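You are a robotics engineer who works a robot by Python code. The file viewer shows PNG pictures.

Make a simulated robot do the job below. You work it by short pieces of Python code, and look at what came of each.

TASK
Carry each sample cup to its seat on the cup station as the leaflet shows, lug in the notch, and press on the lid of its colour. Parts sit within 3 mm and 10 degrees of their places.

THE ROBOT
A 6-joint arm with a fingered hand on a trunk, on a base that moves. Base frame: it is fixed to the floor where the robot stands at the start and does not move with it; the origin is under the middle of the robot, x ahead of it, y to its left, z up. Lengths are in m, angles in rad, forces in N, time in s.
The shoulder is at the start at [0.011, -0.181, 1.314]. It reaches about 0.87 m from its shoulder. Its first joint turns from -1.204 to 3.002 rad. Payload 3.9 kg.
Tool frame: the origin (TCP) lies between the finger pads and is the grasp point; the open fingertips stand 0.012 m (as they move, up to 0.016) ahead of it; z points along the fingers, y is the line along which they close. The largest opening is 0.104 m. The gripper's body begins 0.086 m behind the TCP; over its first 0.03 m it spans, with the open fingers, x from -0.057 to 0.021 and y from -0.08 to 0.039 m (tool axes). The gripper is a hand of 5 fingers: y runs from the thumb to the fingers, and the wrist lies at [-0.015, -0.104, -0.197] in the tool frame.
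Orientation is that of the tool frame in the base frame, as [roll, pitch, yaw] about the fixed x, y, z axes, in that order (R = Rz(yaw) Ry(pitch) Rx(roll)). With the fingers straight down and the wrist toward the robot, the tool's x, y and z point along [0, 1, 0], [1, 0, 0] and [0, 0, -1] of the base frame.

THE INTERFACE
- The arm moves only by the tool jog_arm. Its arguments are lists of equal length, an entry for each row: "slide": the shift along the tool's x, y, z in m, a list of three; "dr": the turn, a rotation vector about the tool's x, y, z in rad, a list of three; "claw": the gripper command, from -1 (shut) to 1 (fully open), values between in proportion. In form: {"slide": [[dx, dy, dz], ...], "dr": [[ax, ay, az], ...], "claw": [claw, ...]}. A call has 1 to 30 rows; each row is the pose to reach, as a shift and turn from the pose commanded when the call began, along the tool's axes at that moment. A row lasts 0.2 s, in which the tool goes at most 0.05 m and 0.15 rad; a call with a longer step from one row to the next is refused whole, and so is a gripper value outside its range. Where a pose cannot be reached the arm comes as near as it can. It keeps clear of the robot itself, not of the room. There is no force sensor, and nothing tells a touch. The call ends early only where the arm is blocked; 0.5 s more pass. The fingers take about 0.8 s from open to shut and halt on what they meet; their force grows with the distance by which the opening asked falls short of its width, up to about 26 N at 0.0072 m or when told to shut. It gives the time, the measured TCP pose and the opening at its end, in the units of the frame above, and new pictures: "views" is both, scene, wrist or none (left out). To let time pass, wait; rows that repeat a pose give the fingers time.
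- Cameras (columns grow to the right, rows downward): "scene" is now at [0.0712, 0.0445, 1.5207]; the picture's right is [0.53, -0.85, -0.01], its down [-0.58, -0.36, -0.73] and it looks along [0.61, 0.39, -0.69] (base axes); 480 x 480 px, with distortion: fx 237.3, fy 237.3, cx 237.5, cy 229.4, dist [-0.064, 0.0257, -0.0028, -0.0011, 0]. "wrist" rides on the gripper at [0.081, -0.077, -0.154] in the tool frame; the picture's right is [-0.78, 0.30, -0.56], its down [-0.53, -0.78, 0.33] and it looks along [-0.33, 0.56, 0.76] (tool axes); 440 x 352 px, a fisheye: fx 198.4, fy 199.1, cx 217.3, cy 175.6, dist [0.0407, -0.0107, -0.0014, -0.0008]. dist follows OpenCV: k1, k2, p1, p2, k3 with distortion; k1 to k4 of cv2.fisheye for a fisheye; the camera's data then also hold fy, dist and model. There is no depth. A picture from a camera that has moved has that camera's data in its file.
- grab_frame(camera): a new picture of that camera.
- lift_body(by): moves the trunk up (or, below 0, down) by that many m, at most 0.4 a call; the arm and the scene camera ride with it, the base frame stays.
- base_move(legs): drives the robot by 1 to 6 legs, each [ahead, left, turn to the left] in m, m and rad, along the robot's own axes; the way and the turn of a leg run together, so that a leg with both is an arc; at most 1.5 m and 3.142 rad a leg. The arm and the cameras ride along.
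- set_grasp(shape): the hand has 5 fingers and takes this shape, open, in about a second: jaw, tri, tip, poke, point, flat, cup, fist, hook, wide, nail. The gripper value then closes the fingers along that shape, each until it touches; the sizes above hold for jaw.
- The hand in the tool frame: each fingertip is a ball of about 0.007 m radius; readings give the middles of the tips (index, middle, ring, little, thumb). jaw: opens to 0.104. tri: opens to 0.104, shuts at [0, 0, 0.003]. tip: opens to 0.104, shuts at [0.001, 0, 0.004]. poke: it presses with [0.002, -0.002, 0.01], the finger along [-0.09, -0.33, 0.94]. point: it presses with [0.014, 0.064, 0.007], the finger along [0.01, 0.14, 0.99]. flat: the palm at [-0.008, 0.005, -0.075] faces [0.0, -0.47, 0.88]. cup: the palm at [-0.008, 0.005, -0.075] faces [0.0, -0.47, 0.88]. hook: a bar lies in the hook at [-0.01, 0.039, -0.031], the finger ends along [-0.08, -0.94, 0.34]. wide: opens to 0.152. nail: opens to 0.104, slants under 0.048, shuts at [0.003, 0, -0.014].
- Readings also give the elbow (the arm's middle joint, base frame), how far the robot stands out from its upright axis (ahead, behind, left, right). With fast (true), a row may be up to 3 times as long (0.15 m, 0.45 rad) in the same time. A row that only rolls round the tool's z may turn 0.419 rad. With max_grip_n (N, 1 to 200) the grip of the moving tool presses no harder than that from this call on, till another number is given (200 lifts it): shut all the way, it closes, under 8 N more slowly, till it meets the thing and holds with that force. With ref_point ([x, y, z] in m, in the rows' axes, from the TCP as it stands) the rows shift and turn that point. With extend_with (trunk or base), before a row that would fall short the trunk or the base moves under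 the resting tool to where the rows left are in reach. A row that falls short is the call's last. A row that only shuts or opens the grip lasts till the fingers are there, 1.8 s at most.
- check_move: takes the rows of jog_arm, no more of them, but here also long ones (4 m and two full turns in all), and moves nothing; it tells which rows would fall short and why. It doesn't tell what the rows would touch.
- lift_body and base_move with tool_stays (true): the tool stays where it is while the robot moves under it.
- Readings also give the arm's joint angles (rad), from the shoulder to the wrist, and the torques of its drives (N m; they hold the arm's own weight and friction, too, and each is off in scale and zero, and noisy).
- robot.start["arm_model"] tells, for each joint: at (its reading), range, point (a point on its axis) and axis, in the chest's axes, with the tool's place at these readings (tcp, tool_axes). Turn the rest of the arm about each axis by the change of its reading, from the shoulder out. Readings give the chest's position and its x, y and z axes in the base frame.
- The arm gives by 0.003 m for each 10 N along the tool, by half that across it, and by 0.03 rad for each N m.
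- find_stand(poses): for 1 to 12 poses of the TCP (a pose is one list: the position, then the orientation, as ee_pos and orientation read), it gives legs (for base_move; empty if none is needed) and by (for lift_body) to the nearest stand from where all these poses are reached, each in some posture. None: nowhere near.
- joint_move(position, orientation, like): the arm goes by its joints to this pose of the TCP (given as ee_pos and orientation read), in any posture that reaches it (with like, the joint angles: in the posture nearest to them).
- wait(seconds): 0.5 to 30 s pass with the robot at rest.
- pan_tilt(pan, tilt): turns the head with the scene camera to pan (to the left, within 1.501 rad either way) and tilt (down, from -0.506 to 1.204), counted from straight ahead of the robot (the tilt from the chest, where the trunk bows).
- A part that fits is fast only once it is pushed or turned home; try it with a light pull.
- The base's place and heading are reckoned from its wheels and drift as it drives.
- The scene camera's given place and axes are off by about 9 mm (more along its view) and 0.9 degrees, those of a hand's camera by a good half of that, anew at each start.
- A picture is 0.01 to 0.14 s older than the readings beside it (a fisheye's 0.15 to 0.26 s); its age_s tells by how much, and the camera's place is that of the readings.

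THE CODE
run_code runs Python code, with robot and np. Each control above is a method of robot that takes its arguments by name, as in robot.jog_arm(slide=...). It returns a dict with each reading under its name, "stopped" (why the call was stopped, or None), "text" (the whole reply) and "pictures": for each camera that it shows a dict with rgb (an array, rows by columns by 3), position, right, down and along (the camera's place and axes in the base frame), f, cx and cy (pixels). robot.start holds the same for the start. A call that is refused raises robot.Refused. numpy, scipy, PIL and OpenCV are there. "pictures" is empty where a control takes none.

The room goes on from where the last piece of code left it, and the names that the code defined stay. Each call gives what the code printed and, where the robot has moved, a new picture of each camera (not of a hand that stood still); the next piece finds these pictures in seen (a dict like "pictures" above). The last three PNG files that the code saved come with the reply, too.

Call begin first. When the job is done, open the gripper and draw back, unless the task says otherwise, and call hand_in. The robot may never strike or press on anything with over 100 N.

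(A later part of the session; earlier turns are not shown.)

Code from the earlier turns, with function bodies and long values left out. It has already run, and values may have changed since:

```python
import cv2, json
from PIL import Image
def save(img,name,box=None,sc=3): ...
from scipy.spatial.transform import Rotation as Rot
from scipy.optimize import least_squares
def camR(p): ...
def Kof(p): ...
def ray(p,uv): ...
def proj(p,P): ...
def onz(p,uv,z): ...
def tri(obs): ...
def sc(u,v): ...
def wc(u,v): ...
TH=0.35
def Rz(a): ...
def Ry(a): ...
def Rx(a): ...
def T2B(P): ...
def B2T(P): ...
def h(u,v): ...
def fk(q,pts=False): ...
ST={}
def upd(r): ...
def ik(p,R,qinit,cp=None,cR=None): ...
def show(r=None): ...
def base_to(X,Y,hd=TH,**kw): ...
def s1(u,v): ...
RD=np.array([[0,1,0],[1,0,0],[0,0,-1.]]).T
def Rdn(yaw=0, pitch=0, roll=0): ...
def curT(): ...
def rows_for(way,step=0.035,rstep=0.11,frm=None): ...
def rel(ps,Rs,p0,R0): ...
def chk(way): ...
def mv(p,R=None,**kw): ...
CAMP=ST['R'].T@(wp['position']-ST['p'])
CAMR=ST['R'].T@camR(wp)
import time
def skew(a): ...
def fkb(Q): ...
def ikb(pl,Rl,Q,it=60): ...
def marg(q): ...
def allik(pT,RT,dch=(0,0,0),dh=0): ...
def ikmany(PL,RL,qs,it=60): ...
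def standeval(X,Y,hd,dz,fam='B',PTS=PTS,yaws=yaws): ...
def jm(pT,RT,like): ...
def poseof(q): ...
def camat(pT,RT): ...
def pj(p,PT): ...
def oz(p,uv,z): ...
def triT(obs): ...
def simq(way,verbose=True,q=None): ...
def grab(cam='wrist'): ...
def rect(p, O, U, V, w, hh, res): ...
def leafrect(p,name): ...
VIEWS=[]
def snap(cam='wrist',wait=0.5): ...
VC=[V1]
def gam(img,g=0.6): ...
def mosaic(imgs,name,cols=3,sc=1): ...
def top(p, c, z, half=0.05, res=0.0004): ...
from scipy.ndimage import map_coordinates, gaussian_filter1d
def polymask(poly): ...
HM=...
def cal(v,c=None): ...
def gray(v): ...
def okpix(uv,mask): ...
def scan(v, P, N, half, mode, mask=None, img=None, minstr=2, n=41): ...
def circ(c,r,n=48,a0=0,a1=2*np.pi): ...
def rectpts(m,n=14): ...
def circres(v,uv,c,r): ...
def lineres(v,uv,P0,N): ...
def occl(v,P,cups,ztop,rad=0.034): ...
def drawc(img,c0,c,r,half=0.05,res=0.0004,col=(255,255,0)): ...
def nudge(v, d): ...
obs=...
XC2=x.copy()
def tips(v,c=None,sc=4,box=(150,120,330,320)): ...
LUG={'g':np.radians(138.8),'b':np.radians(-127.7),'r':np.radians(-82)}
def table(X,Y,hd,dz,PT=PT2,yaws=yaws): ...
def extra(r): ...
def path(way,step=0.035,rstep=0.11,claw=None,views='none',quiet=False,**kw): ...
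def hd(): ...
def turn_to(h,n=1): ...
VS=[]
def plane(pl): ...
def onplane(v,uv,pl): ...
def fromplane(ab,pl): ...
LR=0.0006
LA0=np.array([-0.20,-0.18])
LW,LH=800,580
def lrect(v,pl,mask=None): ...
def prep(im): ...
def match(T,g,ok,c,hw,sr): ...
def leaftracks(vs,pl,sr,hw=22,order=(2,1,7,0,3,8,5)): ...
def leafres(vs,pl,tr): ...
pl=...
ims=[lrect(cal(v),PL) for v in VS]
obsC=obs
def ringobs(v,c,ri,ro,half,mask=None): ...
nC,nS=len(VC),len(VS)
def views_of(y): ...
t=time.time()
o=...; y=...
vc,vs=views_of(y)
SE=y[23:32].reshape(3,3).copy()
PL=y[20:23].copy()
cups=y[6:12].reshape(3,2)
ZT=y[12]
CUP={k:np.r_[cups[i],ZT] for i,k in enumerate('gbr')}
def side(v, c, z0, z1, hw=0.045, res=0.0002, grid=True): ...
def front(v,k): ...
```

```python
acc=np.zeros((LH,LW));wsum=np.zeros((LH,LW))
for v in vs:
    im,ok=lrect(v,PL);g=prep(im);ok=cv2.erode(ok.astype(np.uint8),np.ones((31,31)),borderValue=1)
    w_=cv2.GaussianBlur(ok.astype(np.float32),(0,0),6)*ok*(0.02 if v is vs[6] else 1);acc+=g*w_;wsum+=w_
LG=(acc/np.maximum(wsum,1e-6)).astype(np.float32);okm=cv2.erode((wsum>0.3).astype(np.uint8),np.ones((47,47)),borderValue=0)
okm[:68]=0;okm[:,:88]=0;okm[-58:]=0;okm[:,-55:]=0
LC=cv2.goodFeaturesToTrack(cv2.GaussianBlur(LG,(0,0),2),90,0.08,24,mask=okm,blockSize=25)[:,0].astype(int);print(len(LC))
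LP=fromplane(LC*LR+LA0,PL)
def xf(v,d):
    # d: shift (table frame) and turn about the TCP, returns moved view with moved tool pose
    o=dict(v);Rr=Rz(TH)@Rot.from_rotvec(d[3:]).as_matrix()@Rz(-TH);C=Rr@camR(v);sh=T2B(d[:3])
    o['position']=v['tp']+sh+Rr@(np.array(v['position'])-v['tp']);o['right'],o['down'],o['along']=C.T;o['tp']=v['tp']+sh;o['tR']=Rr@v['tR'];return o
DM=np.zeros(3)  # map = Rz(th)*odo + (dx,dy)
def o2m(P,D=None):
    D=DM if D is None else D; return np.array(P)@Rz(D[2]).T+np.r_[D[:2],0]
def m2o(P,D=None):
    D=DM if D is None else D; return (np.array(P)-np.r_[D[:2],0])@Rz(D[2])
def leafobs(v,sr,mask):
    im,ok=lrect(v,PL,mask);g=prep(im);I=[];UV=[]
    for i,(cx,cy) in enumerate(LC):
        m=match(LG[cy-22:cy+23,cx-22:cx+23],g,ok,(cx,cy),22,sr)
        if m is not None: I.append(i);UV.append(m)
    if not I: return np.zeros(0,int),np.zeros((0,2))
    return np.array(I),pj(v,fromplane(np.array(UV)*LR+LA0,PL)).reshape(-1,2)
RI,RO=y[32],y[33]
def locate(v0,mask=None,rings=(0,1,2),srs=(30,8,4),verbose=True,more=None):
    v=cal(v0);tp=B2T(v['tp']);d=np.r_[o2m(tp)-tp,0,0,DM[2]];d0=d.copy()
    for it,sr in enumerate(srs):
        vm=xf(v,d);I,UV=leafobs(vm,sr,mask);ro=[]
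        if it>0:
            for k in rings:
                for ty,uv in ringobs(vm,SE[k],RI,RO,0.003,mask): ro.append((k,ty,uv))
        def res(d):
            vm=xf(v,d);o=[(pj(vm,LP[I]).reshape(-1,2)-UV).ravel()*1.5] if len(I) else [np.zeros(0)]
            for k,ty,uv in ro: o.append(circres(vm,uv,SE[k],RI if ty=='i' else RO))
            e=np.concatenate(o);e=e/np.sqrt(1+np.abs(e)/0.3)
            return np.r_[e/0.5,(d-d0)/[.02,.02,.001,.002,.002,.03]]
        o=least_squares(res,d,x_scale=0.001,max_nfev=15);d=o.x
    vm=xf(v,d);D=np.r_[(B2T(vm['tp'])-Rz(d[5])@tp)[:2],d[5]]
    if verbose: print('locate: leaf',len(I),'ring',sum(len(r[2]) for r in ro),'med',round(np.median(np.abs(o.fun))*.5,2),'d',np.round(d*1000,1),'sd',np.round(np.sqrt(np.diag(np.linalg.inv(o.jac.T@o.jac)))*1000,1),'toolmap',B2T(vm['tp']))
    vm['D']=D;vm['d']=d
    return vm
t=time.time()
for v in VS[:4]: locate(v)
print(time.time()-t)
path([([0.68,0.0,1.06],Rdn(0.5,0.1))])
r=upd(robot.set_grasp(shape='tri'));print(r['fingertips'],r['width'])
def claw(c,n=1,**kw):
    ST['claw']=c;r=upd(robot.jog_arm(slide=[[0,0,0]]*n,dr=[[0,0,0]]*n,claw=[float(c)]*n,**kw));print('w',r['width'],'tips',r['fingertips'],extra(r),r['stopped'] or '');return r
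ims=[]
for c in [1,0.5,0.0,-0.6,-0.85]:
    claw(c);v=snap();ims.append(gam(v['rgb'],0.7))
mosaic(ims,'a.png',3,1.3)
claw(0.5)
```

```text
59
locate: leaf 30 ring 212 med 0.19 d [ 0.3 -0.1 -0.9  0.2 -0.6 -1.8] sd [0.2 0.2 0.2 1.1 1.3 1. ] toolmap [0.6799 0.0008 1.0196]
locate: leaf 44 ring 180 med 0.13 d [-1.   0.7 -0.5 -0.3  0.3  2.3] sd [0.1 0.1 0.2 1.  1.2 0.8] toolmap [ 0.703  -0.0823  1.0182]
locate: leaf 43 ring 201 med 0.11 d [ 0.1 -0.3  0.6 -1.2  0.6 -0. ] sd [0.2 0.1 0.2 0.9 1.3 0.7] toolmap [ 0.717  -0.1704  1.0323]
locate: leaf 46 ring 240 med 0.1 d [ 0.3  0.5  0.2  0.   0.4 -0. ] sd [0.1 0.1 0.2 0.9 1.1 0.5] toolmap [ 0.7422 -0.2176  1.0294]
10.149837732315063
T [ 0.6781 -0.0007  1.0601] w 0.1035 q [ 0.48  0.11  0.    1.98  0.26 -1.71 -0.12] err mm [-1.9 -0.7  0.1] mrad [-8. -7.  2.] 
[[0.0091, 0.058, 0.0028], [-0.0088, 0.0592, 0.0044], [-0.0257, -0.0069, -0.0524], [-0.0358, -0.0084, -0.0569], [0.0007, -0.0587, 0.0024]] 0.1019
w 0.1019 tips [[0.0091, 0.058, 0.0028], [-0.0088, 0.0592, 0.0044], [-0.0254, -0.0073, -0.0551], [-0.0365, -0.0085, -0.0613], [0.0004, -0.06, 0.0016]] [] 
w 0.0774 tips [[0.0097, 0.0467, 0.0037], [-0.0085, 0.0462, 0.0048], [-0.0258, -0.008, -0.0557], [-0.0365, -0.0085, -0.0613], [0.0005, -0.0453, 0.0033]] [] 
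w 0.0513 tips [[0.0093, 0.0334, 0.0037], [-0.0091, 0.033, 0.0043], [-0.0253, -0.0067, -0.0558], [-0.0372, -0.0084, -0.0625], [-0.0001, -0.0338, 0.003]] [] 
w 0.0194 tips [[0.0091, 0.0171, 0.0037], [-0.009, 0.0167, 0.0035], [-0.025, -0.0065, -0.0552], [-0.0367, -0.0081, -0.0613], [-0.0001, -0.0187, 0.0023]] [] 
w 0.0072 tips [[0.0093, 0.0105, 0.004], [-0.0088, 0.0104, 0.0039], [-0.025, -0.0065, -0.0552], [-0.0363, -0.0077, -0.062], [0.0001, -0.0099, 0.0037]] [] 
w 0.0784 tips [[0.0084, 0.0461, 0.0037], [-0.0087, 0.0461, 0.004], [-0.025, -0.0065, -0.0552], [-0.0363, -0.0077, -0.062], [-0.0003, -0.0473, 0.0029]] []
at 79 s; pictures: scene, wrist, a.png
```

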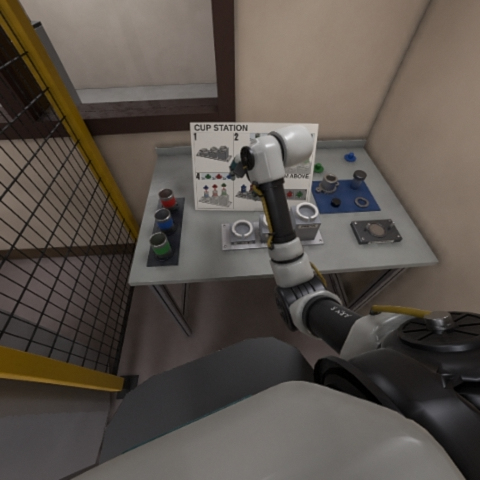

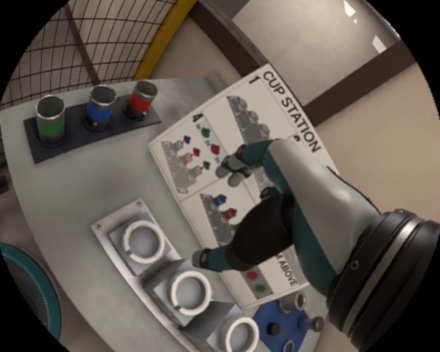

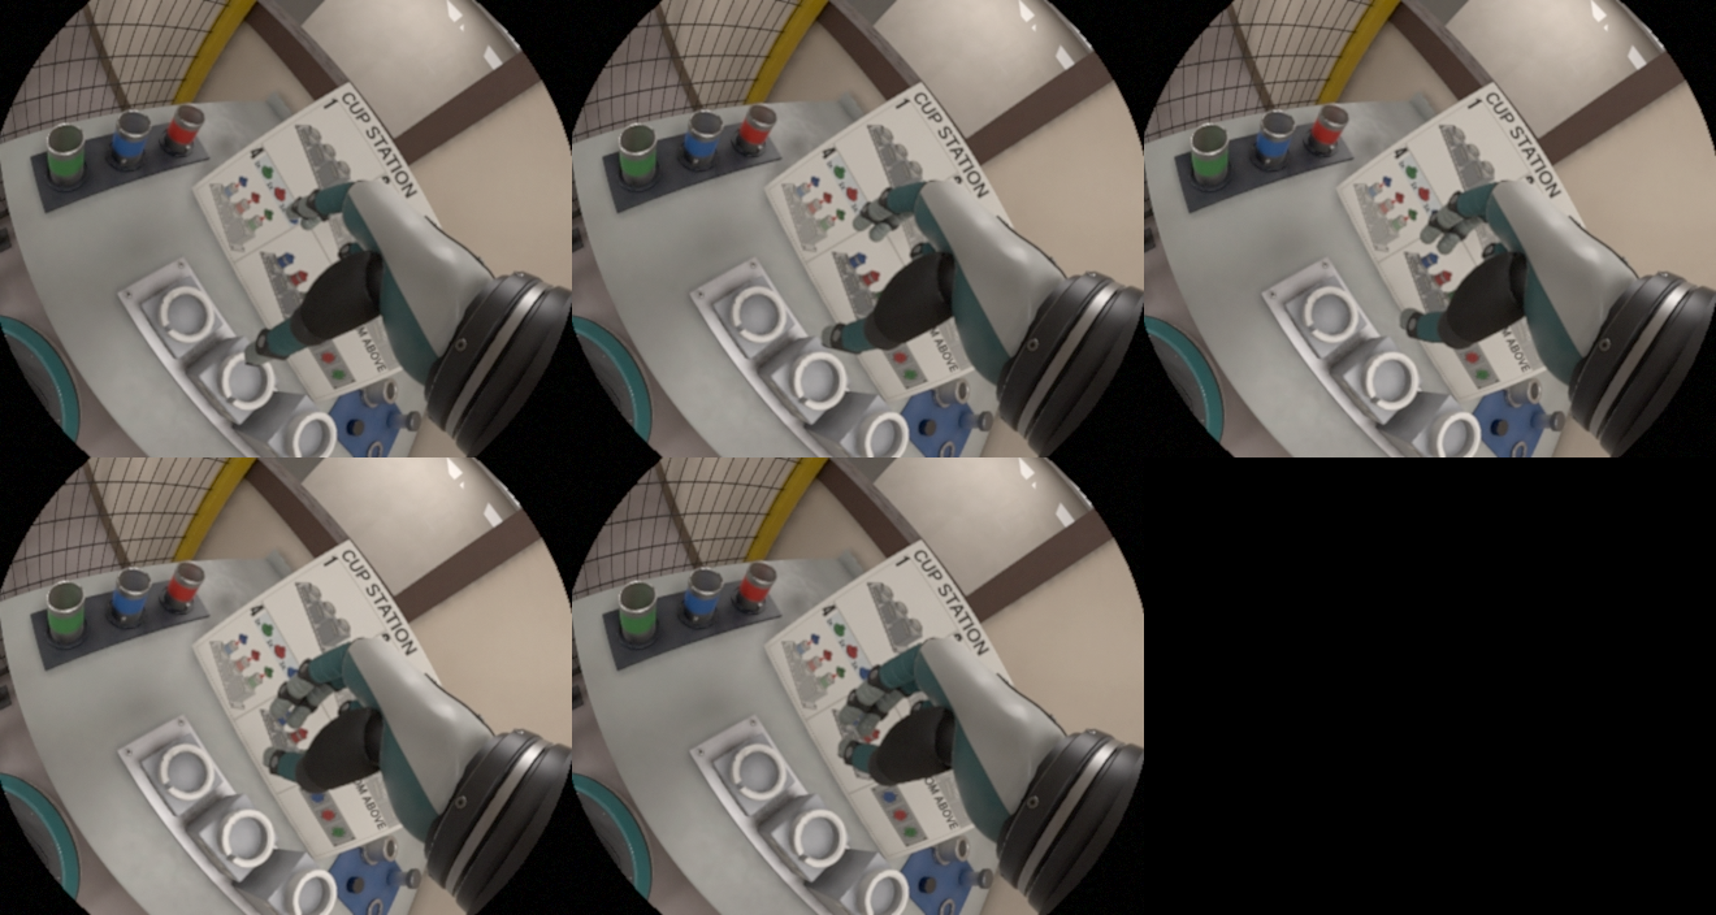

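```python
Sx=seen['scene'];cpos=B2T(Sx['position']);print(cpos)
best=[]
for p in [[0.58,0.0,1.25],[0.6,0.05,1.3],[0.55,-0.05,1.3],[0.62,0.08,1.25]]:
  for yaw in [0.6,0.9,1.2]:
    for pit in [0.6,0.9,1.2]:
      for rol in [0,-0.4,0.4,0.8]:
        R=Rz(yaw)@Ry(-pit)@Rx(rol)@RD;d=cpos-np.array(p);dist=np.linalg.norm(d);d/=dist
        best.append((R[:,0]@d,p,yaw,pit,rol,R))
best.sort(key=lambda b:-b[0]);n=0
for b in best[:40]:
    q,wst,mm=simq([(np.array(b[1]),b[5])],False)
    if wst<1e-3 and mm>0.1: print(b[:5],np.round(q,2),mm);n+=1
    if n>5: break
```

```text
[0.1827 0.0666 1.5079]
(np.float64(0.9990905272729601), [0.6, 0.05, 1.3], 0.9, 0.9, 0.8) [ 0.56  0.82  0.    1.91  2.2  -1.01 -0.27] 0.32338491523576507
(np.float64(0.9977810573680531), [0.58, 0.0, 1.25], 0.9, 0.6, 0.8) [ 0.45  1.04  0.    1.93  2.26 -1.1  -0.16] 0.3058201553024358
(np.float64(0.9973193618188587), [0.62, 0.08, 1.25], 0.9, 0.9, 0.8) [ 0.54  0.63  0.    1.84  2.05 -1.1  -0.33] 0.33385858773276933
(np.float64(0.9894783306428748), [0.62, 0.08, 1.25], 1.2, 0.6, 0.8) [ 0.84  0.46  0.    1.54  1.93 -1.66 -0.13] 0.290314365533461
(np.float64(0.9869797310802029), [0.6, 0.05, 1.3], 1.2, 0.6, 0.4) [ 0.8   0.68  0.    1.93  1.82 -1.46 -0.04] 0.281248319031868
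(np.float64(0.9843231998019994), [0.62, 0.08, 1.25], 0.9, 0.6, 0.8) [ 0.65  0.58  0.    1.86  1.8  -1.31  0.04] 0.3002478586900288
at 79 s; pictures: none, as the robot has not moved
```

```python
R=Rz(0.9)@Ry(-0.9)@Rx(0.8)@RD
simq([(np.array([0.56,0.04,1.32]),R)])
path([([0.56,0.04,1.32],R)]);claw(0.0)
upd(robot.pan_tilt(pan=-0.3,tilt=0.5));v=snap('scene')
def toolview(v,x=0.0,res=0.00025):
    Rt=Rz(-TH)@v['tR'];p=B2T(v['tp']);O=p+Rt@np.array([x,0.1,-0.14])
    im=gam(rect(v,O,-Rt[:,1],Rt[:,2],0.2,0.2,res),0.7).copy()
    f=lambda yy,zz:(int((0.1-yy)/res),int((zz+0.14)/res))
    cv2.rectangle(im,f(0.026,-0.018),f(-0.026,0.057),(255,255,0),1)
    for t in ST['r']['fingertips']: cv2.circle(im,f(t[1],t[2]),int(0.007/res),(255,0,0),1)
    return im
Image.fromarray(toolview(v)).save('a.png')
```

```text
q [ 0.48  1.03  0.    2.04  2.39 -0.85 -0.3 ] worst 0.0 margin 0.32 elbow [ 0.34 -0.34  1.18] wrist [ 0.58 -0.18  1.32]
T [0.5623 0.0414 1.3211] w 0.0784 q [ 0.5   0.99  0.    2.05  2.33 -0.86 -0.25] err mm [2.3 1.4 1.1] mrad [ 5.  5. -2.] 
w 0.0503 tips [[0.0089, 0.0333, 0.0041], [-0.009, 0.033, 0.0043], [-0.0251, -0.0077, -0.0559], [-0.0376, -0.0078, -0.0619], [0.0, -0.0341, 0.003]] []
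at 86 s; pictures: scene, wrist, a.png
```

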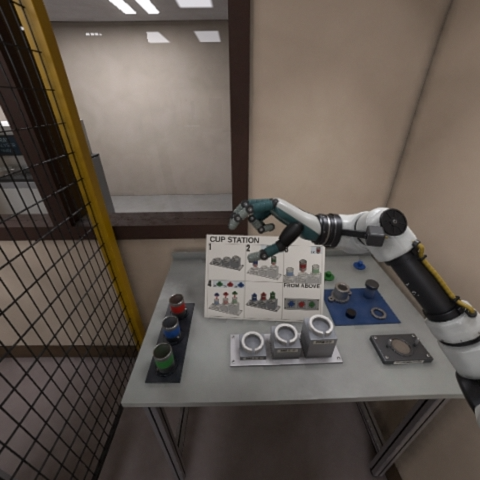

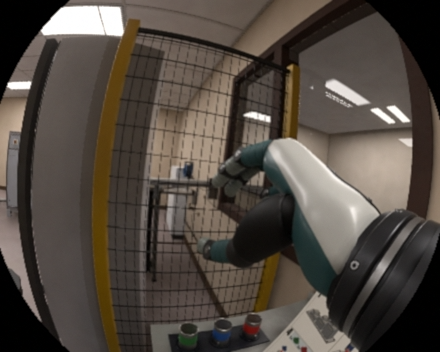

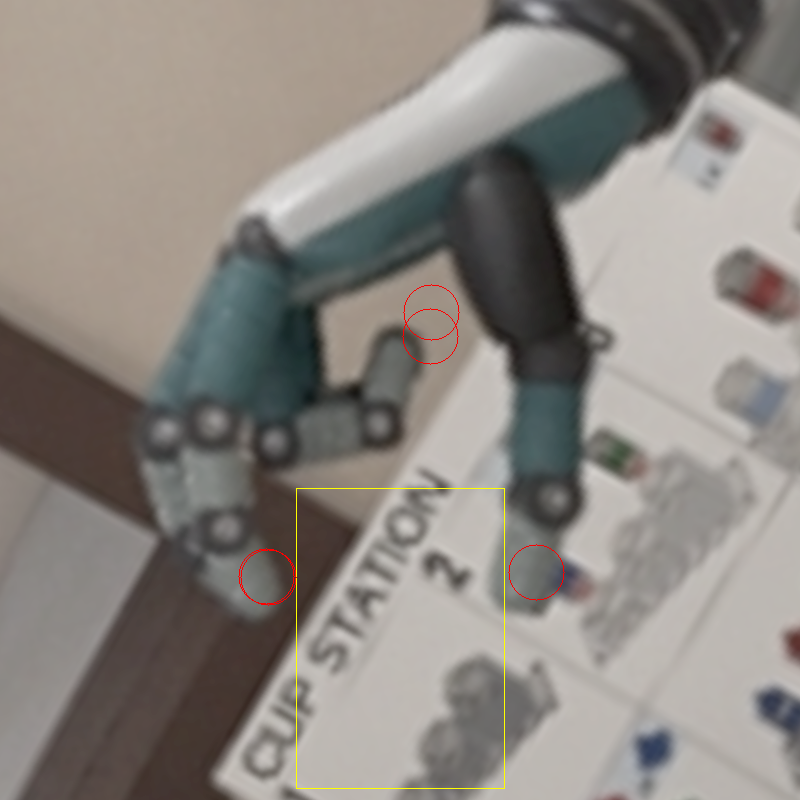

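```python
HM_open=HM|polymask([(214,158),(240,150),(280,180),(275,200),(245,205),(220,190)])|polymask([(186,246),(215,243),(240,205),(260,200),(250,270),(200,280),(186,272)])
HM_cup=polymask([(204,180),(222,155),(240,143),(280,133),(310,145),(385,205),(440,200),(440,352),(335,352),(322,298),(290,255),(250,274),(215,266),(190,256),(192,236),(226,234),(242,206),(218,200)])
claw(0.45)
path([([0.66,0.03,1.08],Rdn(0.2,0.1))])
upd(robot.pan_tilt(pan=-0.5,tilt=0.95))
turn_to(0.9)
def fitcup(v,c,mask,r=0.0249,halves=(0.008,0.004,0.003),freez=False,verbose=True):
    c=np.array(c,float)
    for half in halves:
        P,N=circ(c,r,60);uv,i=scan(v,P,N,half,'ridge',minstr=5,mask=mask)
        z0=c[2]
        o=least_squares(lambda x:np.r_[circres(v,uv,x,r),(x[2]-z0)*(1 if freez else 1e4)],c,loss='soft_l1',f_scale=0.3,x_scale=0.001);c=o.x
    if verbose: print('cup',c,'n',len(uv),'med',round(np.median(np.abs(o.fun)),2))
    return c
w=[([0.66,0.27,0.985],Rdn(0.35))];simq(w);path(w)
v=snap();vm=locate(v,HM_open,rings=())
vv=cal(v);cg=fitcup(vv,CUP['g'],HM_open);cb=fitcup(vv,CUP['b'],HM_open)
mosaic([drawc(gam(top(vv,c,ZT)),c,c,0.0249) for c in (cg,cb)]+[gam(top(vv,cg,0.870))],'a.png',3,2)
```

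```text
w 0.0765 tips [[0.0092, 0.0438, 0.0033], [-0.0095, 0.045, 0.0034], [-0.0251, -0.0077, -0.0559], [-0.0376, -0.0078, -0.0619], [-0.0009, -0.0467, 0.0024]] [] 
T [0.6608 0.0306 1.0809] w 0.0766 q [ 0.52 -0.2   0.    1.98 -0.24 -1.74 -0.04] err mm [0.8 0.6 0.9] mrad [-3. -2. -3.] 
turn None [] base [0.1083 0.0815 0.    ] 0.895 tcp [0.5841 0.3633 1.0794]
q [ 0.33  0.12  0.    1.86 -0.2  -1.63  0.47] worst 0.0 margin 0.28 elbow [0.37 0.05 1.01] wrist [0.57 0.22 1.18]
T [0.6599 0.2699 0.9875] w 0.0766 q [ 0.34  0.1   0.    1.87 -0.22 -1.64  0.45] err mm [-0.1 -0.1  2.5] mrad [-1.  0.  1.] 
locate: leaf 3 ring 0 med 0.05 d [ 2.5  5.9  0.2 -0.2 -0.2  1.6] sd [ 8.5  4.8  0.8  1.9  1.9 22.1] toolmap [0.6617 0.2771 0.9877]
cup [0.6164 0.2632 0.9278] n 47 med 0.17
cup [0.7167 0.2597 0.9278] n 43 med 0.14
at 96 s; pictures: scene, wrist, a.png
```

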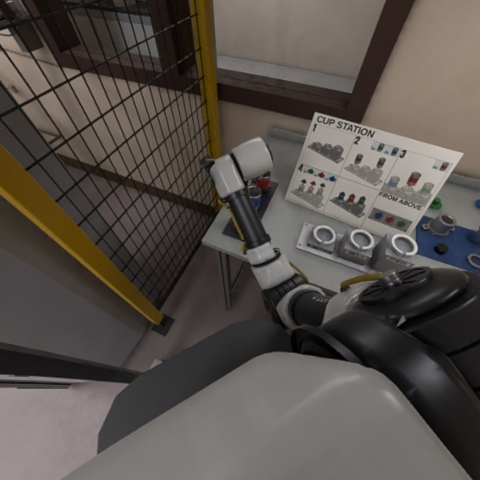

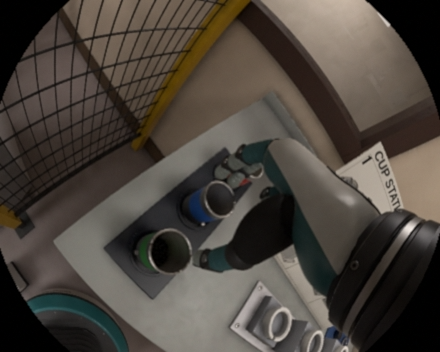

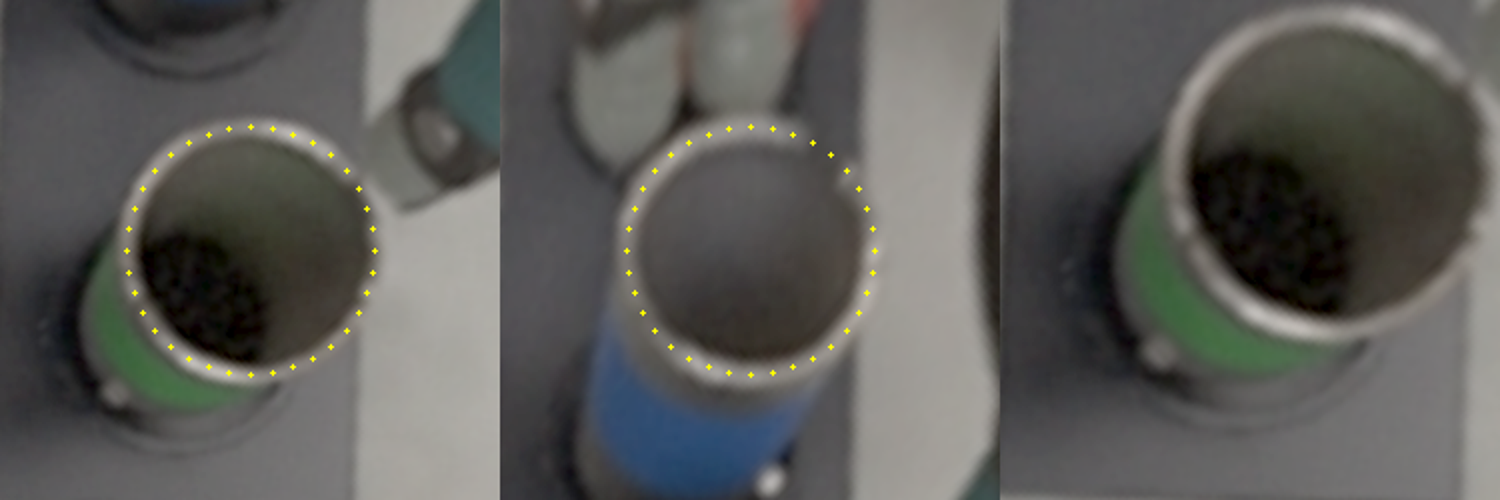

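```python
def blob(v,P,rad=3.5):
    uv=pj(v,P);g=gray(v)
    for _ in range(3):
        a,b=np.meshgrid(np.arange(-rad,rad+.01,.25),np.arange(-rad,rad+.01,.25));U=uv[0]+a;Vv=uv[1]+b
        I=map_coordinates(v['rgb'].astype(float).min(2),[Vv,U],order=3);I[np.hypot(a,b)>rad]=0
        w=np.clip(I-(0.5*I.max()+0.5*np.median(I[np.hypot(a,b)<=rad])),0,None)
        uv=np.array([(w*U).sum(),(w*Vv).sum()])/w.sum()
    return uv
for k,ids in [('b',[0,2,3,4,5,6]),('r',[0,5,6]),('g',[3,4])]:
    P0=CUP[k]*[1,1,0]+[0.028*np.cos(LUG[k]),0.028*np.sin(LUG[k]),0.871]
    ob=[(vc[i],blob(vc[i],P0)) for i in ids];P,e=triT(ob);d=P-CUP[k]
    Pz=np.mean([oz(a,b,0.870) for a,b in ob],0)-CUP[k]
    print(k,'r',np.hypot(*d[:2]),'z',P[2],'ang',np.degrees(np.arctan2(d[1],d[0])),'ang@z',np.degrees(np.arctan2(Pz[1],Pz[0])),np.abs(e).max())
def settle(p,R,tol=0.0009,rtol=0.005,n=3):
    for i in range(n):
        e=B2T(ST['p'])-p;re=Rot.from_matrix(ST['R']@(Rz(TH)@R).T).magnitude()
        if np.abs(e).max()<tol and re<rtol: break
        path([(p,R)],quiet=True)
    print('settled',B2T(ST['p']),'err',np.round((B2T(ST['p'])-p)*1000,1),np.round(Rot.from_matrix(ST['R']@(Rz(TH)@R).T).as_rotvec()@Rz(TH)*1000))
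Rg=Rdn(0.35)
w=[(np.r_[cg[:2],0.97],Rg),(np.r_[cg[:2],0.945],Rg)];simq(w+[(np.r_[cg[:2],0.913],Rg)]);path(w,step=0.02);settle(*w[-1])
v=snap();vv=cal(v);cg2=fitcup(vv,cg,HM_open,halves=(0.004,0.003))
save(gam(v['rgb']),'a.png',(100,120,320,330),4)
```

```text
b r 0.027784713483273302 z 0.8722604165570158 ang -127.82184113554226 ang@z -126.4174613890949 0.3
r r 0.027356131110003748 z 0.8724253701162059 ang -85.00161744294428 ang@z -81.1759499911551 0.3
g r 0.028997945292456345 z 0.8775380588055751 ang 137.95332498635213 ang@z 139.657905957769 0.4
q [ 0.15  0.01  0.    1.86 -0.31 -1.44  0.49] worst 0.0 margin 0.38 elbow [0.3  0.03 0.99] wrist [0.52 0.21 1.11]
T [0.6176 0.2647 0.9433] w 0.0766 q [ 0.2  -0.01  0.    1.92 -0.33 -1.54  0.45] err mm [ 1.2  1.5 -1.7] mrad [-1.  1.  1.] 
settled [0.6179 0.2623 0.9439] err [ 1.6 -0.8 -1.1] [  2.  -7. -10.]
cup [0.6161 0.2624 0.9278] n 45 med 0.14
at 100 s; pictures: scene, wrist, a.png
```

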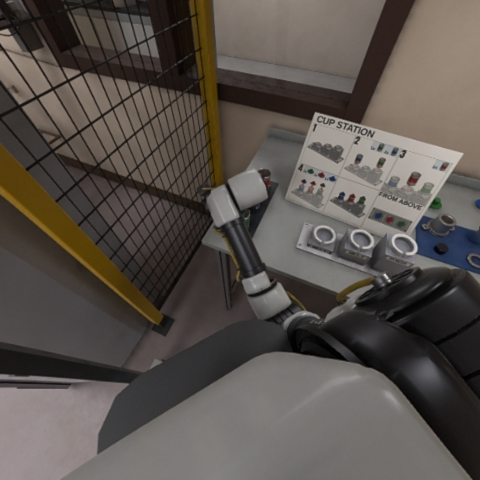

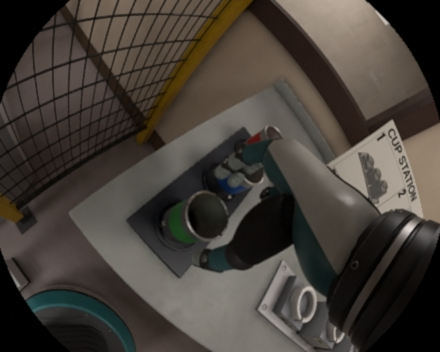

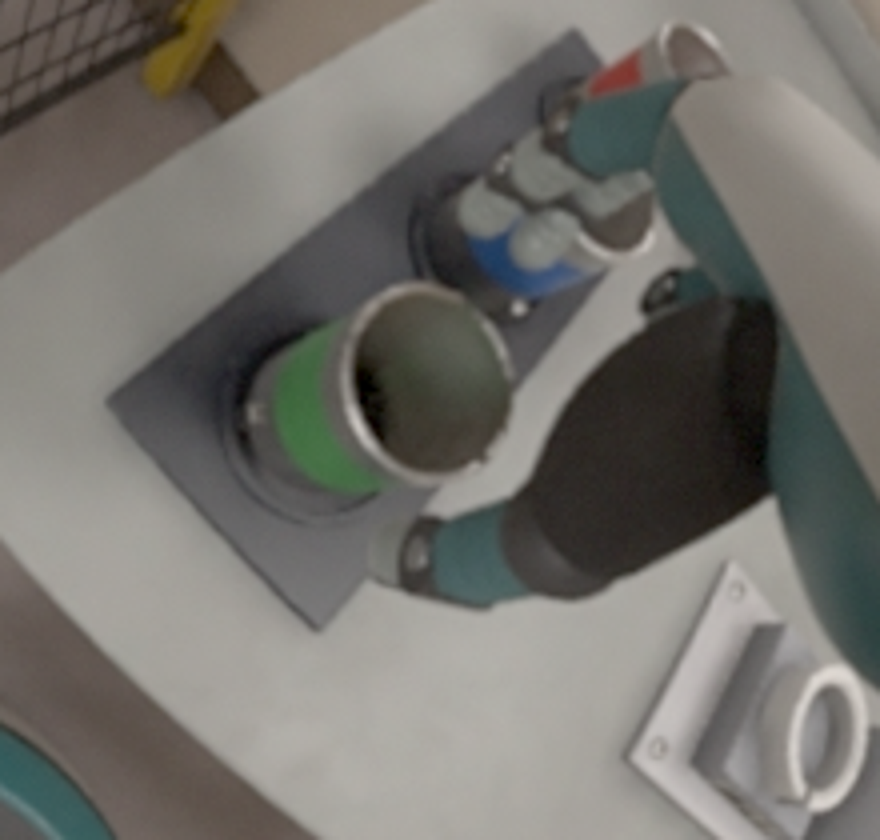

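```python
def jog(d=(0,0,0),dr=(0,0,0),n=1,hold=0,claw=None,ref=None,**kw):
    # relative move in table axes
    if claw is not None: ST['claw']=claw
    Rt=curT()[1];a=Rt.T@np.array(d,float);b=Rt.T@np.array(dr,float)
    fr=[(i+1)/n for i in range(n)]+[1]*hold
    if ref is not None: kw['ref_point']=[float(x) for x in ref]
    r=upd(robot.jog_arm(slide=[list(map(float,a*f)) for f in fr],dr=[list(map(float,b*f)) for f in fr],claw=[float(ST['claw'])]*len(fr),**kw))
    if extra(r) or r['stopped']: print('  !!',extra(r),r['stopped'])
    return r
def rv(): return Rot.from_matrix(curT()[1]@Rg.T).as_rotvec()
def intool(v,P): return v['tR'].T@(T2B(P)-v['tp'])
cum=np.zeros(3);p00=curT()[0]
for d in [(0,0,0),(0,0,0),(0,0,0.002),(0,0,0.002),(0.001,0,0),(0.001,0,0),(-0.001,0,0),(-0.001,0,0),(-0.001,0,0),(0,0.001,0),(0,0.001,0),(0,-0.001,0),(0,-0.001,0)]:
    jog(d);cum+=d;a=curT()[0]-p00;ra=rv();v=snap();c=fitcup(cal(v),cg2,HM_open,halves=(0.004,0.003),verbose=False)
    print(np.round(cum*1000,1),'read',np.round(a*1000,1),np.round(ra*1000),'after wait',np.round((curT()[0]-p00)*1000,1),np.round(rv()*1000),'cup',np.round((c-cg2)*1000,1)[:2],np.round(ST['q'],3))
```

```text
[0. 0. 0.] read [0. 0. 0.] [  2.  -7. -10.] after wait [0. 0. 0.] [  2.  -7. -10.] cup [-0.  0.] [ 0.188 -0.009  0.     1.927 -0.333 -1.532  0.463]
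[0. 0. 0.] read [0.  0.  0.1] [  2.  -7. -10.] after wait [0. 0. 0.] [  2.  -7. -10.] cup [0.  0.1] [ 0.188 -0.007  0.     1.927 -0.333 -1.532  0.463]
[0. 0. 2.] read [-1.3  0.5  1.9] [  2.  -7. -10.] after wait [-1.3  0.4  1.7] [  2.  -7. -10.] cup [-0.  -0.3] [ 0.192 -0.007  0.     1.932 -0.332 -1.539  0.461]
[0. 0. 4.] read [-1.3 -0.2  3.4] [  2.  -7. -10.] after wait [-1.4 -0.   3.3] [  2.  -7. -10.] cup [0.6 0.6] [ 0.194 -0.009  0.     1.934 -0.333 -1.543  0.457]
[1. 0. 4.] read [-1.4 -0.3  3.6] [  2.  -7. -10.] after wait [-1.5 -0.4  3.4] [  2.  -7. -10.] cup [0.8 0.9] [ 0.195 -0.005  0.     1.932 -0.33  -1.543  0.459]
[2. 0. 4.] read [ 1.8 -0.8  3. ] [  2.  -7. -10.] after wait [ 1.9 -0.7  3.1] [  2.  -7. -10.] cup [ 0.7 -0.8] [ 0.197  0.     0.     1.93  -0.326 -1.545  0.461]
[1. 0. 4.] read [ 0.7 -0.5  4. ] [  2.  -7. -10.] after wait [ 0.6 -0.6  4. ] [  2.  -7. -10.] cup [-1.2  0.1] [ 0.194 -0.003  0.     1.932 -0.33  -1.543  0.459]
[0. 0. 4.] read [-1.8 -1.7  4. ] [  2.  -7. -10.] after wait [-1.9 -1.7  3.8] [  2.  -7. -10.] cup [-0.2 -0.1] [ 0.194 -0.007  0.     1.936 -0.332 -1.545  0.457]
[-1.  0.  4.] read [-1.3 -0.6  5.2] [  2.  -7. -10.] after wait [-1.4 -0.7  5.1] [  2.  -7. -10.] cup [0.  0.6] [ 0.192 -0.01   0.     1.939 -0.335 -1.546  0.456]
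[-1.  1.  4.] read [-1.5 -0.2  4.3] [  2.  -7. -10.] after wait [-1.2  0.3  4.9] [  2.  -7. -10.] cup [0.2 0.2] [ 0.194 -0.01   0.     1.936 -0.335 -1.545  0.456]
[-1.  2.  4.] read [-2.4  0.5  4.8] [  2.  -7. -10.] after wait [-2.4  0.5  4.7] [  2.  -7. -10.] cup [-0.5 -0.5] [ 0.197 -0.016  0.     1.934 -0.34  -1.546  0.454]
[-1.  1.  4.] read [-2.3  0.4  3.8] [  2.  -7. -10.] after wait [-2.4  0.4  3.8] [  2.  -7. -10.] cup [0.3 2.2] [ 0.194 -0.01   0.     1.937 -0.335 -1.546  0.456]
[-1.  0.  4.] read [-0.9 -1.6  3.7] [  2.  -7. -10.] after wait [-0.8 -1.7  3.8] [  2.  -7. -10.] cup [1.  0.1] [ 0.192 -0.009  0.     1.937 -0.333 -1.545  0.457]
at 113 s; pictures: scene, wrist
```

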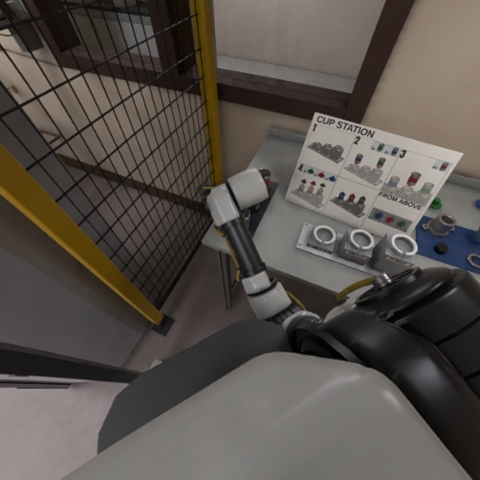

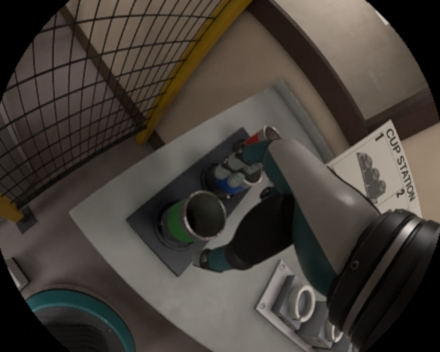

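```python
TV=VIEWS[-14:]
ref=cal(TV[0])
for v in TV:
    vv=dict(ref);vv['rgb']=v['rgb']
    c=fitcup(vv,cg2,HM_open,halves=(0.005,0.003,0.003),freez=True,verbose=False)
    uv=pj(vv,c);
    dp=v['tR'].T@(v['position']-v['tp'])-CAMP;dr=Rot.from_matrix(camR(v)@(v['tR']@CAMR).T).as_rotvec()
    print('true motion',np.round((cg2-c)*1000,1),'px',np.round(uv,2),'read',np.round(B2T(v['tp']-TV[0]['tp'])*1000,1),'cam',np.round(B2T(v['position']-TV[0]['position'])*1000,1),np.round(B2T(Rot.from_matrix(camR(v)@camR(TV[0]).T).as_rotvec())*1000,1),'cam-vs-tool',np.round(dp*1000,1),np.round(dr*1000,1))
```

```text
true motion [ 0.6 -0.2 -1. ] px [207.93 214.99] read [0. 0. 0.] cam [0. 0. 0.] [0. 0. 0.] cam-vs-tool [ 0.5 -1.4  0.7] [ 0.1 -1.3  2.2]
true motion [ 0.5 -0.2 -0.9] px [207.9  214.97] read [0. 0. 0.] cam [0. 0. 0.] [-0.1  0.1  0. ] cam-vs-tool [ 0.5 -1.4  0.7] [ 0.  -1.2  2.3]
true motion [ 0.6 -0.3 -1.1] px [207.91 214.94] read [0. 0. 0.] cam [0. 0. 0.] [-0.2  0.1  0. ] cam-vs-tool [ 0.5 -1.4  0.7] [-0.  -1.3  2.3]
true motion [ 0.6 -0.8  1. ] px [206.52 214.98] read [-1.3  0.4  1.7] cam [ 0.6 -0.7  1. ] [-1.8  0.1  0.4] cam-vs-tool [-1.3  0.1  1.4] [-1.6 -1.7  2.6]
true motion [ 0.5 -0.5  2.3] px [206.1  215.27] read [-1.4 -0.   3.3] cam [0.2 0.6 4. ] [-0.5  0.3 -0.3] cam-vs-tool [ 0.5  0.3 -0. ] [-0.5 -1.1  2. ]
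true motion [ 1.5 -0.5  2. ] px [205.73 215.96] read [-1.5 -0.4  3.4] cam [1.7 0.6 3.1] [ 0.2  0.1 -0.6] cam-vs-tool [0.4 2.  1. ] [ 0.3 -1.1  1.7]
true motion [ 2.5 -0.7  2.7] px [204.63 216.55] read [ 1.9 -0.7  3.1] cam [ 2.4 -0.8  4.8] [-0.9  1.2 -1.2] cam-vs-tool [ 0.2 -0.9 -1. ] [-1.1 -0.5  1.1]
true motion [ 1.6 -0.9  1.8] px [205.51 215.7 ] read [ 0.6 -0.6  4. ] cam [ 0.5 -0.7  2.1] [-0.3  1.1  0.4] cam-vs-tool [ 0.4 -1.6  2.6] [-0.5 -0.3  2.6]
true motion [ 0.2 -0.9  2.6] px [205.8 214.9] read [-1.9 -1.7  3.8] cam [-0.  -0.9  2.8] [-0.3  0.3  0.1] cam-vs-tool [0.6 0.7 1.7] [-0.2 -1.1  2.4]
true motion [-1.  -1.1  3.2] px [206.07 214.1 ] read [-1.4 -0.7  5.1] cam [-0.9 -0.4  3. ] [-0.5 -0.1 -0.2] cam-vs-tool [ 0.5 -0.8  2.8] [-0.3 -1.6  2.1]
true motion [-0.3 -0.2  3.1] px [206.32 215.1 ] read [-1.2  0.3  4.9] cam [0.  0.3 2.9] [-1.4  0.1 -1.3] cam-vs-tool [ 0.1 -0.3  2.7] [-1.2 -1.7  1. ]
true motion [-1.   1.1  3.6] px [207.2  215.69] read [-2.4  0.5  4.7] cam [-1.4  0.7  4.3] [ 0.1  1.8 -0.7] cam-vs-tool [ 0.3 -0.4  1.1] [-0.3  0.4  1.5]
true motion [-0.5 -0.6  3.3] px [206.12 214.82] read [-2.4  0.4  3.8] cam [-0.2  1.6  3.5] [ 0.9  0.5 -0.2] cam-vs-tool [0.8 1.1 1. ] [ 0.9 -0.5  2. ]
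true motion [-0.7 -1.2  3.4] px [205.8  214.27] read [-0.8 -1.7  3.8] cam [-0.3 -0.8  3.9] [-0.7 -1.3 -0.5] cam-vs-tool [ 1.2 -0.5  0.6] [-0.  -2.7  1.8]
at 113 s; pictures: none, as the robot has not moved
```

```python
WV=[v for v in VIEWS if v['model']=='fisheye']
CAMP=np.mean([v['tR'].T@(v['position']-v['tp']) for v in WV],0);CAMR=Rot.from_matrix(np.array([v['tR'].T@camR(v) for v in WV[:15]+WV[-16:-13]])).mean().as_matrix()
print(CAMP,CAMR)
def snap(cam='wrist',wait=0.5):
    r=upd(robot.wait(seconds=wait)); g=robot.grab_frame(camera=cam); p=g['pictures'][cam]
    p['tp']=ST['p'].copy();p['tR']=ST['R'].copy();p['base']=list(r['robot x, y, heading']);p['q']=ST['q'].copy();p['tips']=np.array(r['fingertips']);p['w']=r['width']
    if cam=='wrist':
        p['tR']=camR(p)@CAMR.T; p['tp']=0.5*(ST['p']+p['position']-p['tR']@CAMP); p['position']=p['tp']+p['tR']@CAMP
    VIEWS.append(p); return p
CM={}
def sync(v=None):
    # believed pose := reading (or a picture's pose)
    if v is None: CM['p'],CM['R']=ST['p'].copy(),ST['R'].copy()
    else: CM['p'],CM['R']=v['tp'].copy(),v['tR'].copy()
def cmT(): return B2T(CM['p']),Rz(-TH)@CM['R']
def path(way,step=0.035,rstep=0.11,claw=None,views='none',quiet=False,hold=0,**kw):
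    if claw is not None: ST['claw']=claw
    way=[(np.array(a,float),b) for a,b in way]
    ps,Rs=rows_for(way,step,rstep,(CM['p'],CM['R']));ps+= [ps[-1]]*hold;Rs+=[Rs[-1]]*hold
    for i in range(0,len(ps),30):
        a,b=rel(ps[i:i+30],Rs[i:i+30],CM['p'],CM['R'])
        r=upd(robot.jog_arm(slide=a,dr=b,claw=[float(ST['claw'])]*len(a),views=views,**kw))
        j=min(i+29,len(ps)-1);CM['p'],CM['R']=ps[j],Rs[j]
        if extra(r): print('  !!',extra(r))
        if r['stopped'] or np.linalg.norm(ST['p']-ps[j])>0.015 or Rot.from_matrix(ST['R'].T@Rs[j]).magnitude()>0.08:
            print('  !! SHORT, resync');sync();r['short']=True;break
    ST['err']=B2T(ST['p'])-way[-1][0];ST['rerr']=Rot.from_matrix(ST['R']@(Rz(TH)@way[-1][1]).T).as_rotvec()@Rz(TH)
    if not quiet:
        print('T',B2T(ST['p']),'w',r['width'],'q',np.round(ST['q'],2),'err mm',np.round(ST['err']*1000,1),'mrad',np.round(ST['rerr']*1000),r['stopped'] or '')
    return r
def turn_to(h,n=1):
    d=h-hd(); r=upd(robot.base_move(legs=[[0,0,float(d/n)]]*n)); sync(); print('turn',r['stopped'],extra(r),'base',B2T(list(r['robot x, y, heading'][:2])+[0]),round(hd(),3),'tcp',B2T(ST['p'])); return r
def toolT(v): return B2T(v['tp']),Rz(-TH)@v['tR']
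def rerr(Ra,Rb): return Rot.from_matrix(Ra@Rb.T).as_rotvec()
ZT=0.9278
v=snap();sync(v);c=fitcup(cal(v),cg2,HM_open,halves=(0.004,0.003))
path([(np.r_[c[:2],0.935+0.01],Rg)],hold=1)
v=snap();c=fitcup(cal(v),c,HM_open,halves=(0.004,0.003));print('cup in tool',intool(v,c),'rot',rerr(toolT(v)[1],Rg))
```

```text
[ 0.081  -0.0769 -0.1537] [[-0.7763 -0.5348 -0.3338]
 [ 0.2963 -0.7768  0.5557]
 [-0.5564  0.3325  0.7615]]
cup [0.617  0.2623 0.9278] n 51 med 0.19
T [0.617  0.262  0.9457] w 0.0766 q [ 0.19  0.    0.    1.93 -0.32 -1.55  0.45] err mm [-0.1 -0.2  0.7] mrad [0. 2. 0.] 
cup [0.6165 0.2622 0.9278] n 48 med 0.18
cup in tool [ 0.0002 -0.0001  0.0178] rot [-0.0018  0.0008 -0.0008]
at 115 s; pictures: scene, wrist
```

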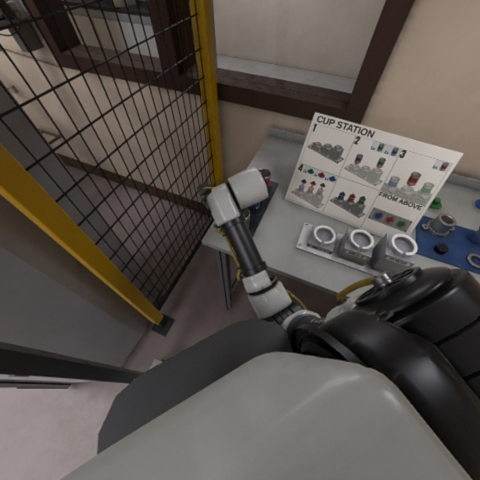

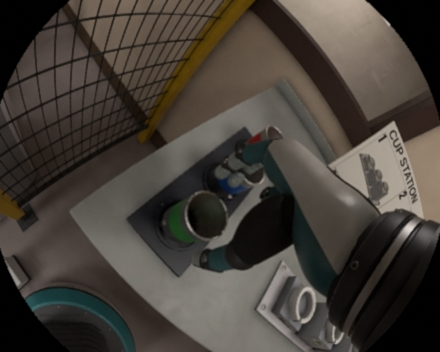

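```python
p,R=cmT()
path([(np.r_[p[:2],0.913],Rg)],step=0.01,hold=1)
G0=snap();c0=fitcup(cal(G0),c,HM_open,halves=(0.004,0.003));print('cup in tool',intool(G0,c0))
claw(0.15);claw(-1,max_grip_n=7);claw(-1,max_grip_n=15)
G1=snap();c1=fitcup(cal(G1),c0,HM_cup,halves=(0.004,0.003));print('cup in tool',intool(G1,c1),'tool moved',B2T(G1['tp']-G0['tp']),rerr(toolT(G1)[1],toolT(G0)[1]))
mosaic([gam(v['rgb'])[140:300,140:300] for v in (G0,G1)],'a.png',2,5)
```

```text
T [0.6172 0.263  0.9133] w 0.0766 q [ 0.15 -0.    0.    1.87 -0.32 -1.45  0.49] err mm [0.2 0.7 0.3] mrad [0. 2. 0.] 
cup [0.6171 0.2627 0.9278] n 23 med 0.25
cup in tool [-0.0003 -0.0001 -0.015 ]
w 0.0583 tips [[0.008, 0.0358, 0.0042], [-0.0094, 0.0357, 0.0045], [-0.0255, -0.0074, -0.0548], [-0.0359, -0.0074, -0.0616], [0.0003, -0.0357, 0.0027]] [] 
w 0.0462 tips [[0.0096, 0.0291, 0.0041], [-0.0083, 0.0289, 0.004], [-0.0252, -0.0067, -0.0562], [-0.0361, -0.0073, -0.0636], [0.0, -0.0317, 0.0024]] [] 
w 0.0432 tips [[0.0085, 0.0282, 0.0039], [-0.0083, 0.0289, 0.004], [-0.0245, -0.0065, -0.0624], [-0.0362, -0.0065, -0.0675], [0.0007, -0.0311, 0.0032]] [] 
cup [0.6166 0.2623 0.9278] n 16 med 0.1
cup in tool [-0.0007 -0.0007 -0.0152] tool moved [-0.      0.0001 -0.0002] [ 0.0001 -0.0001  0.0001]
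at 120 s; pictures: scene, wrist, a.png
```

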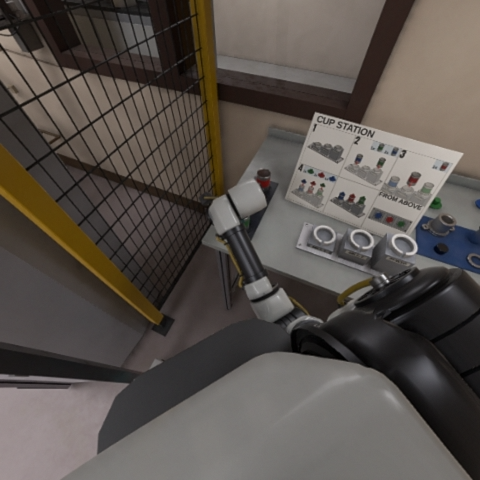

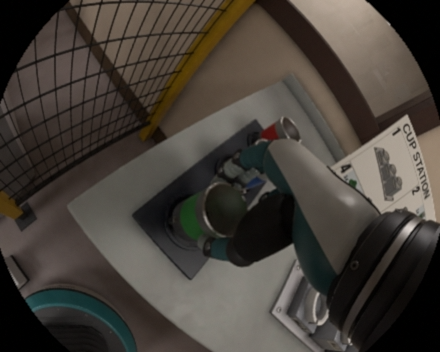

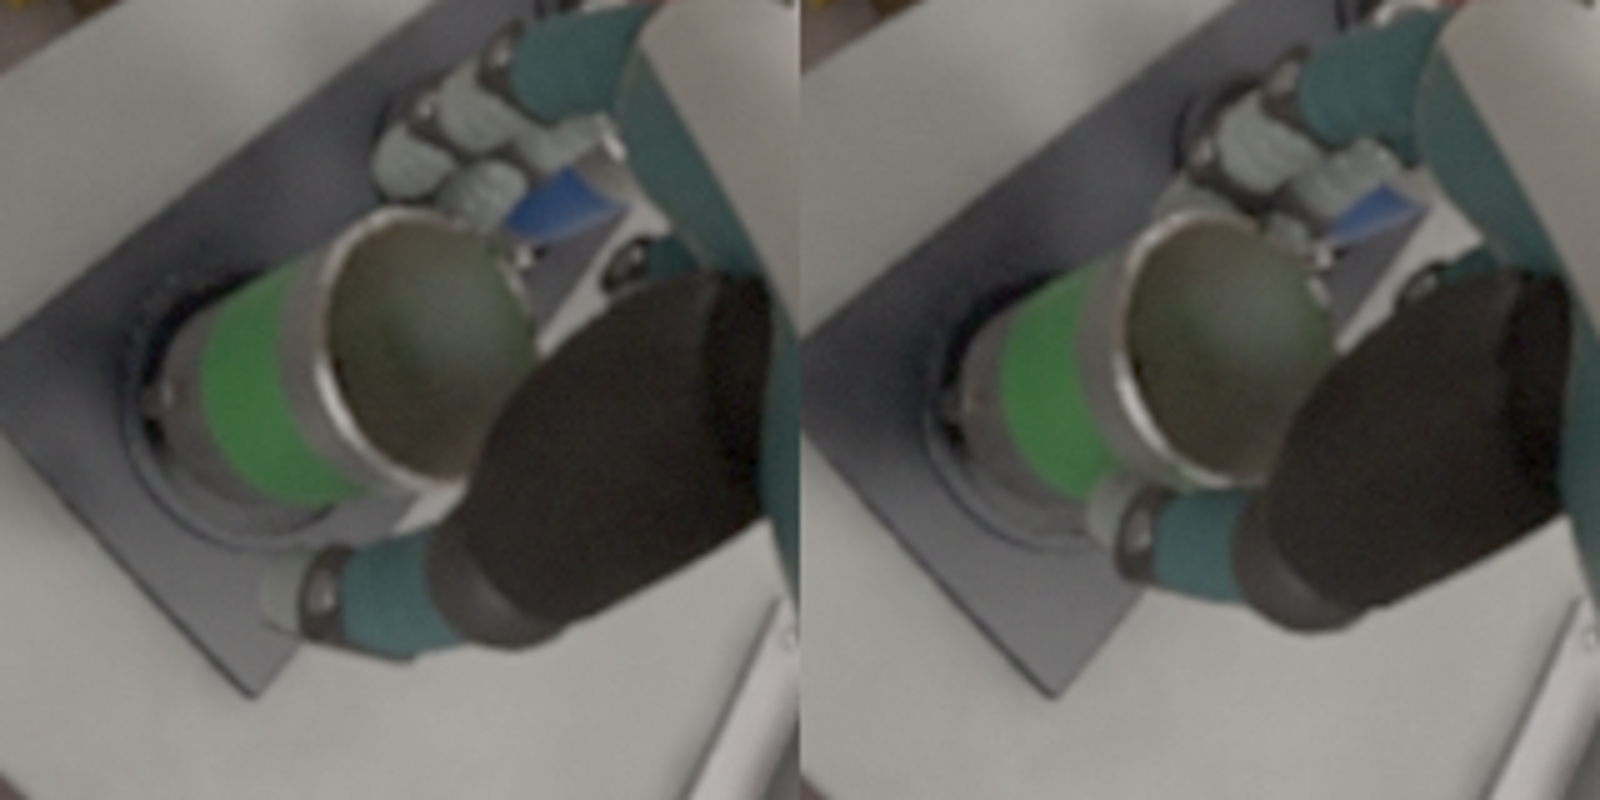

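```python
p,R=cmT();GR={'g':(p.copy(),R.copy())}
path([(p+[0,0,0.03],R)],step=0.008);G2=snap()
w=[(p+[0,0,0.06],R),([0.63,0.19,0.99],R)];simq(w);path(w,step=0.02);G3=snap()
mosaic([gam(v['rgb'])[150:280,150:280] for v in (G1,G2,G3)],'a.png',3,4.5)
```

```text
T [0.6176 0.2644 0.943 ] w 0.0426 q [ 0.19 -0.    0.    1.92 -0.32 -1.54  0.46] err mm [0.5 2.1 0. ] mrad [0. 2. 0.] 
q [ 0.09  0.32  0.    2.17 -0.03 -1.71  0.59] worst 0.0 margin 0.29 elbow [ 0.37 -0.05  1.  ] wrist [0.54 0.14 1.19]
T [0.6292 0.1907 0.9901] w 0.0425 q [ 0.1   0.3   0.    2.18 -0.05 -1.73  0.58] err mm [-0.8  0.7  0.1] mrad [1. 2. 0.]
at 124 s; pictures: scene, wrist, a.png
```

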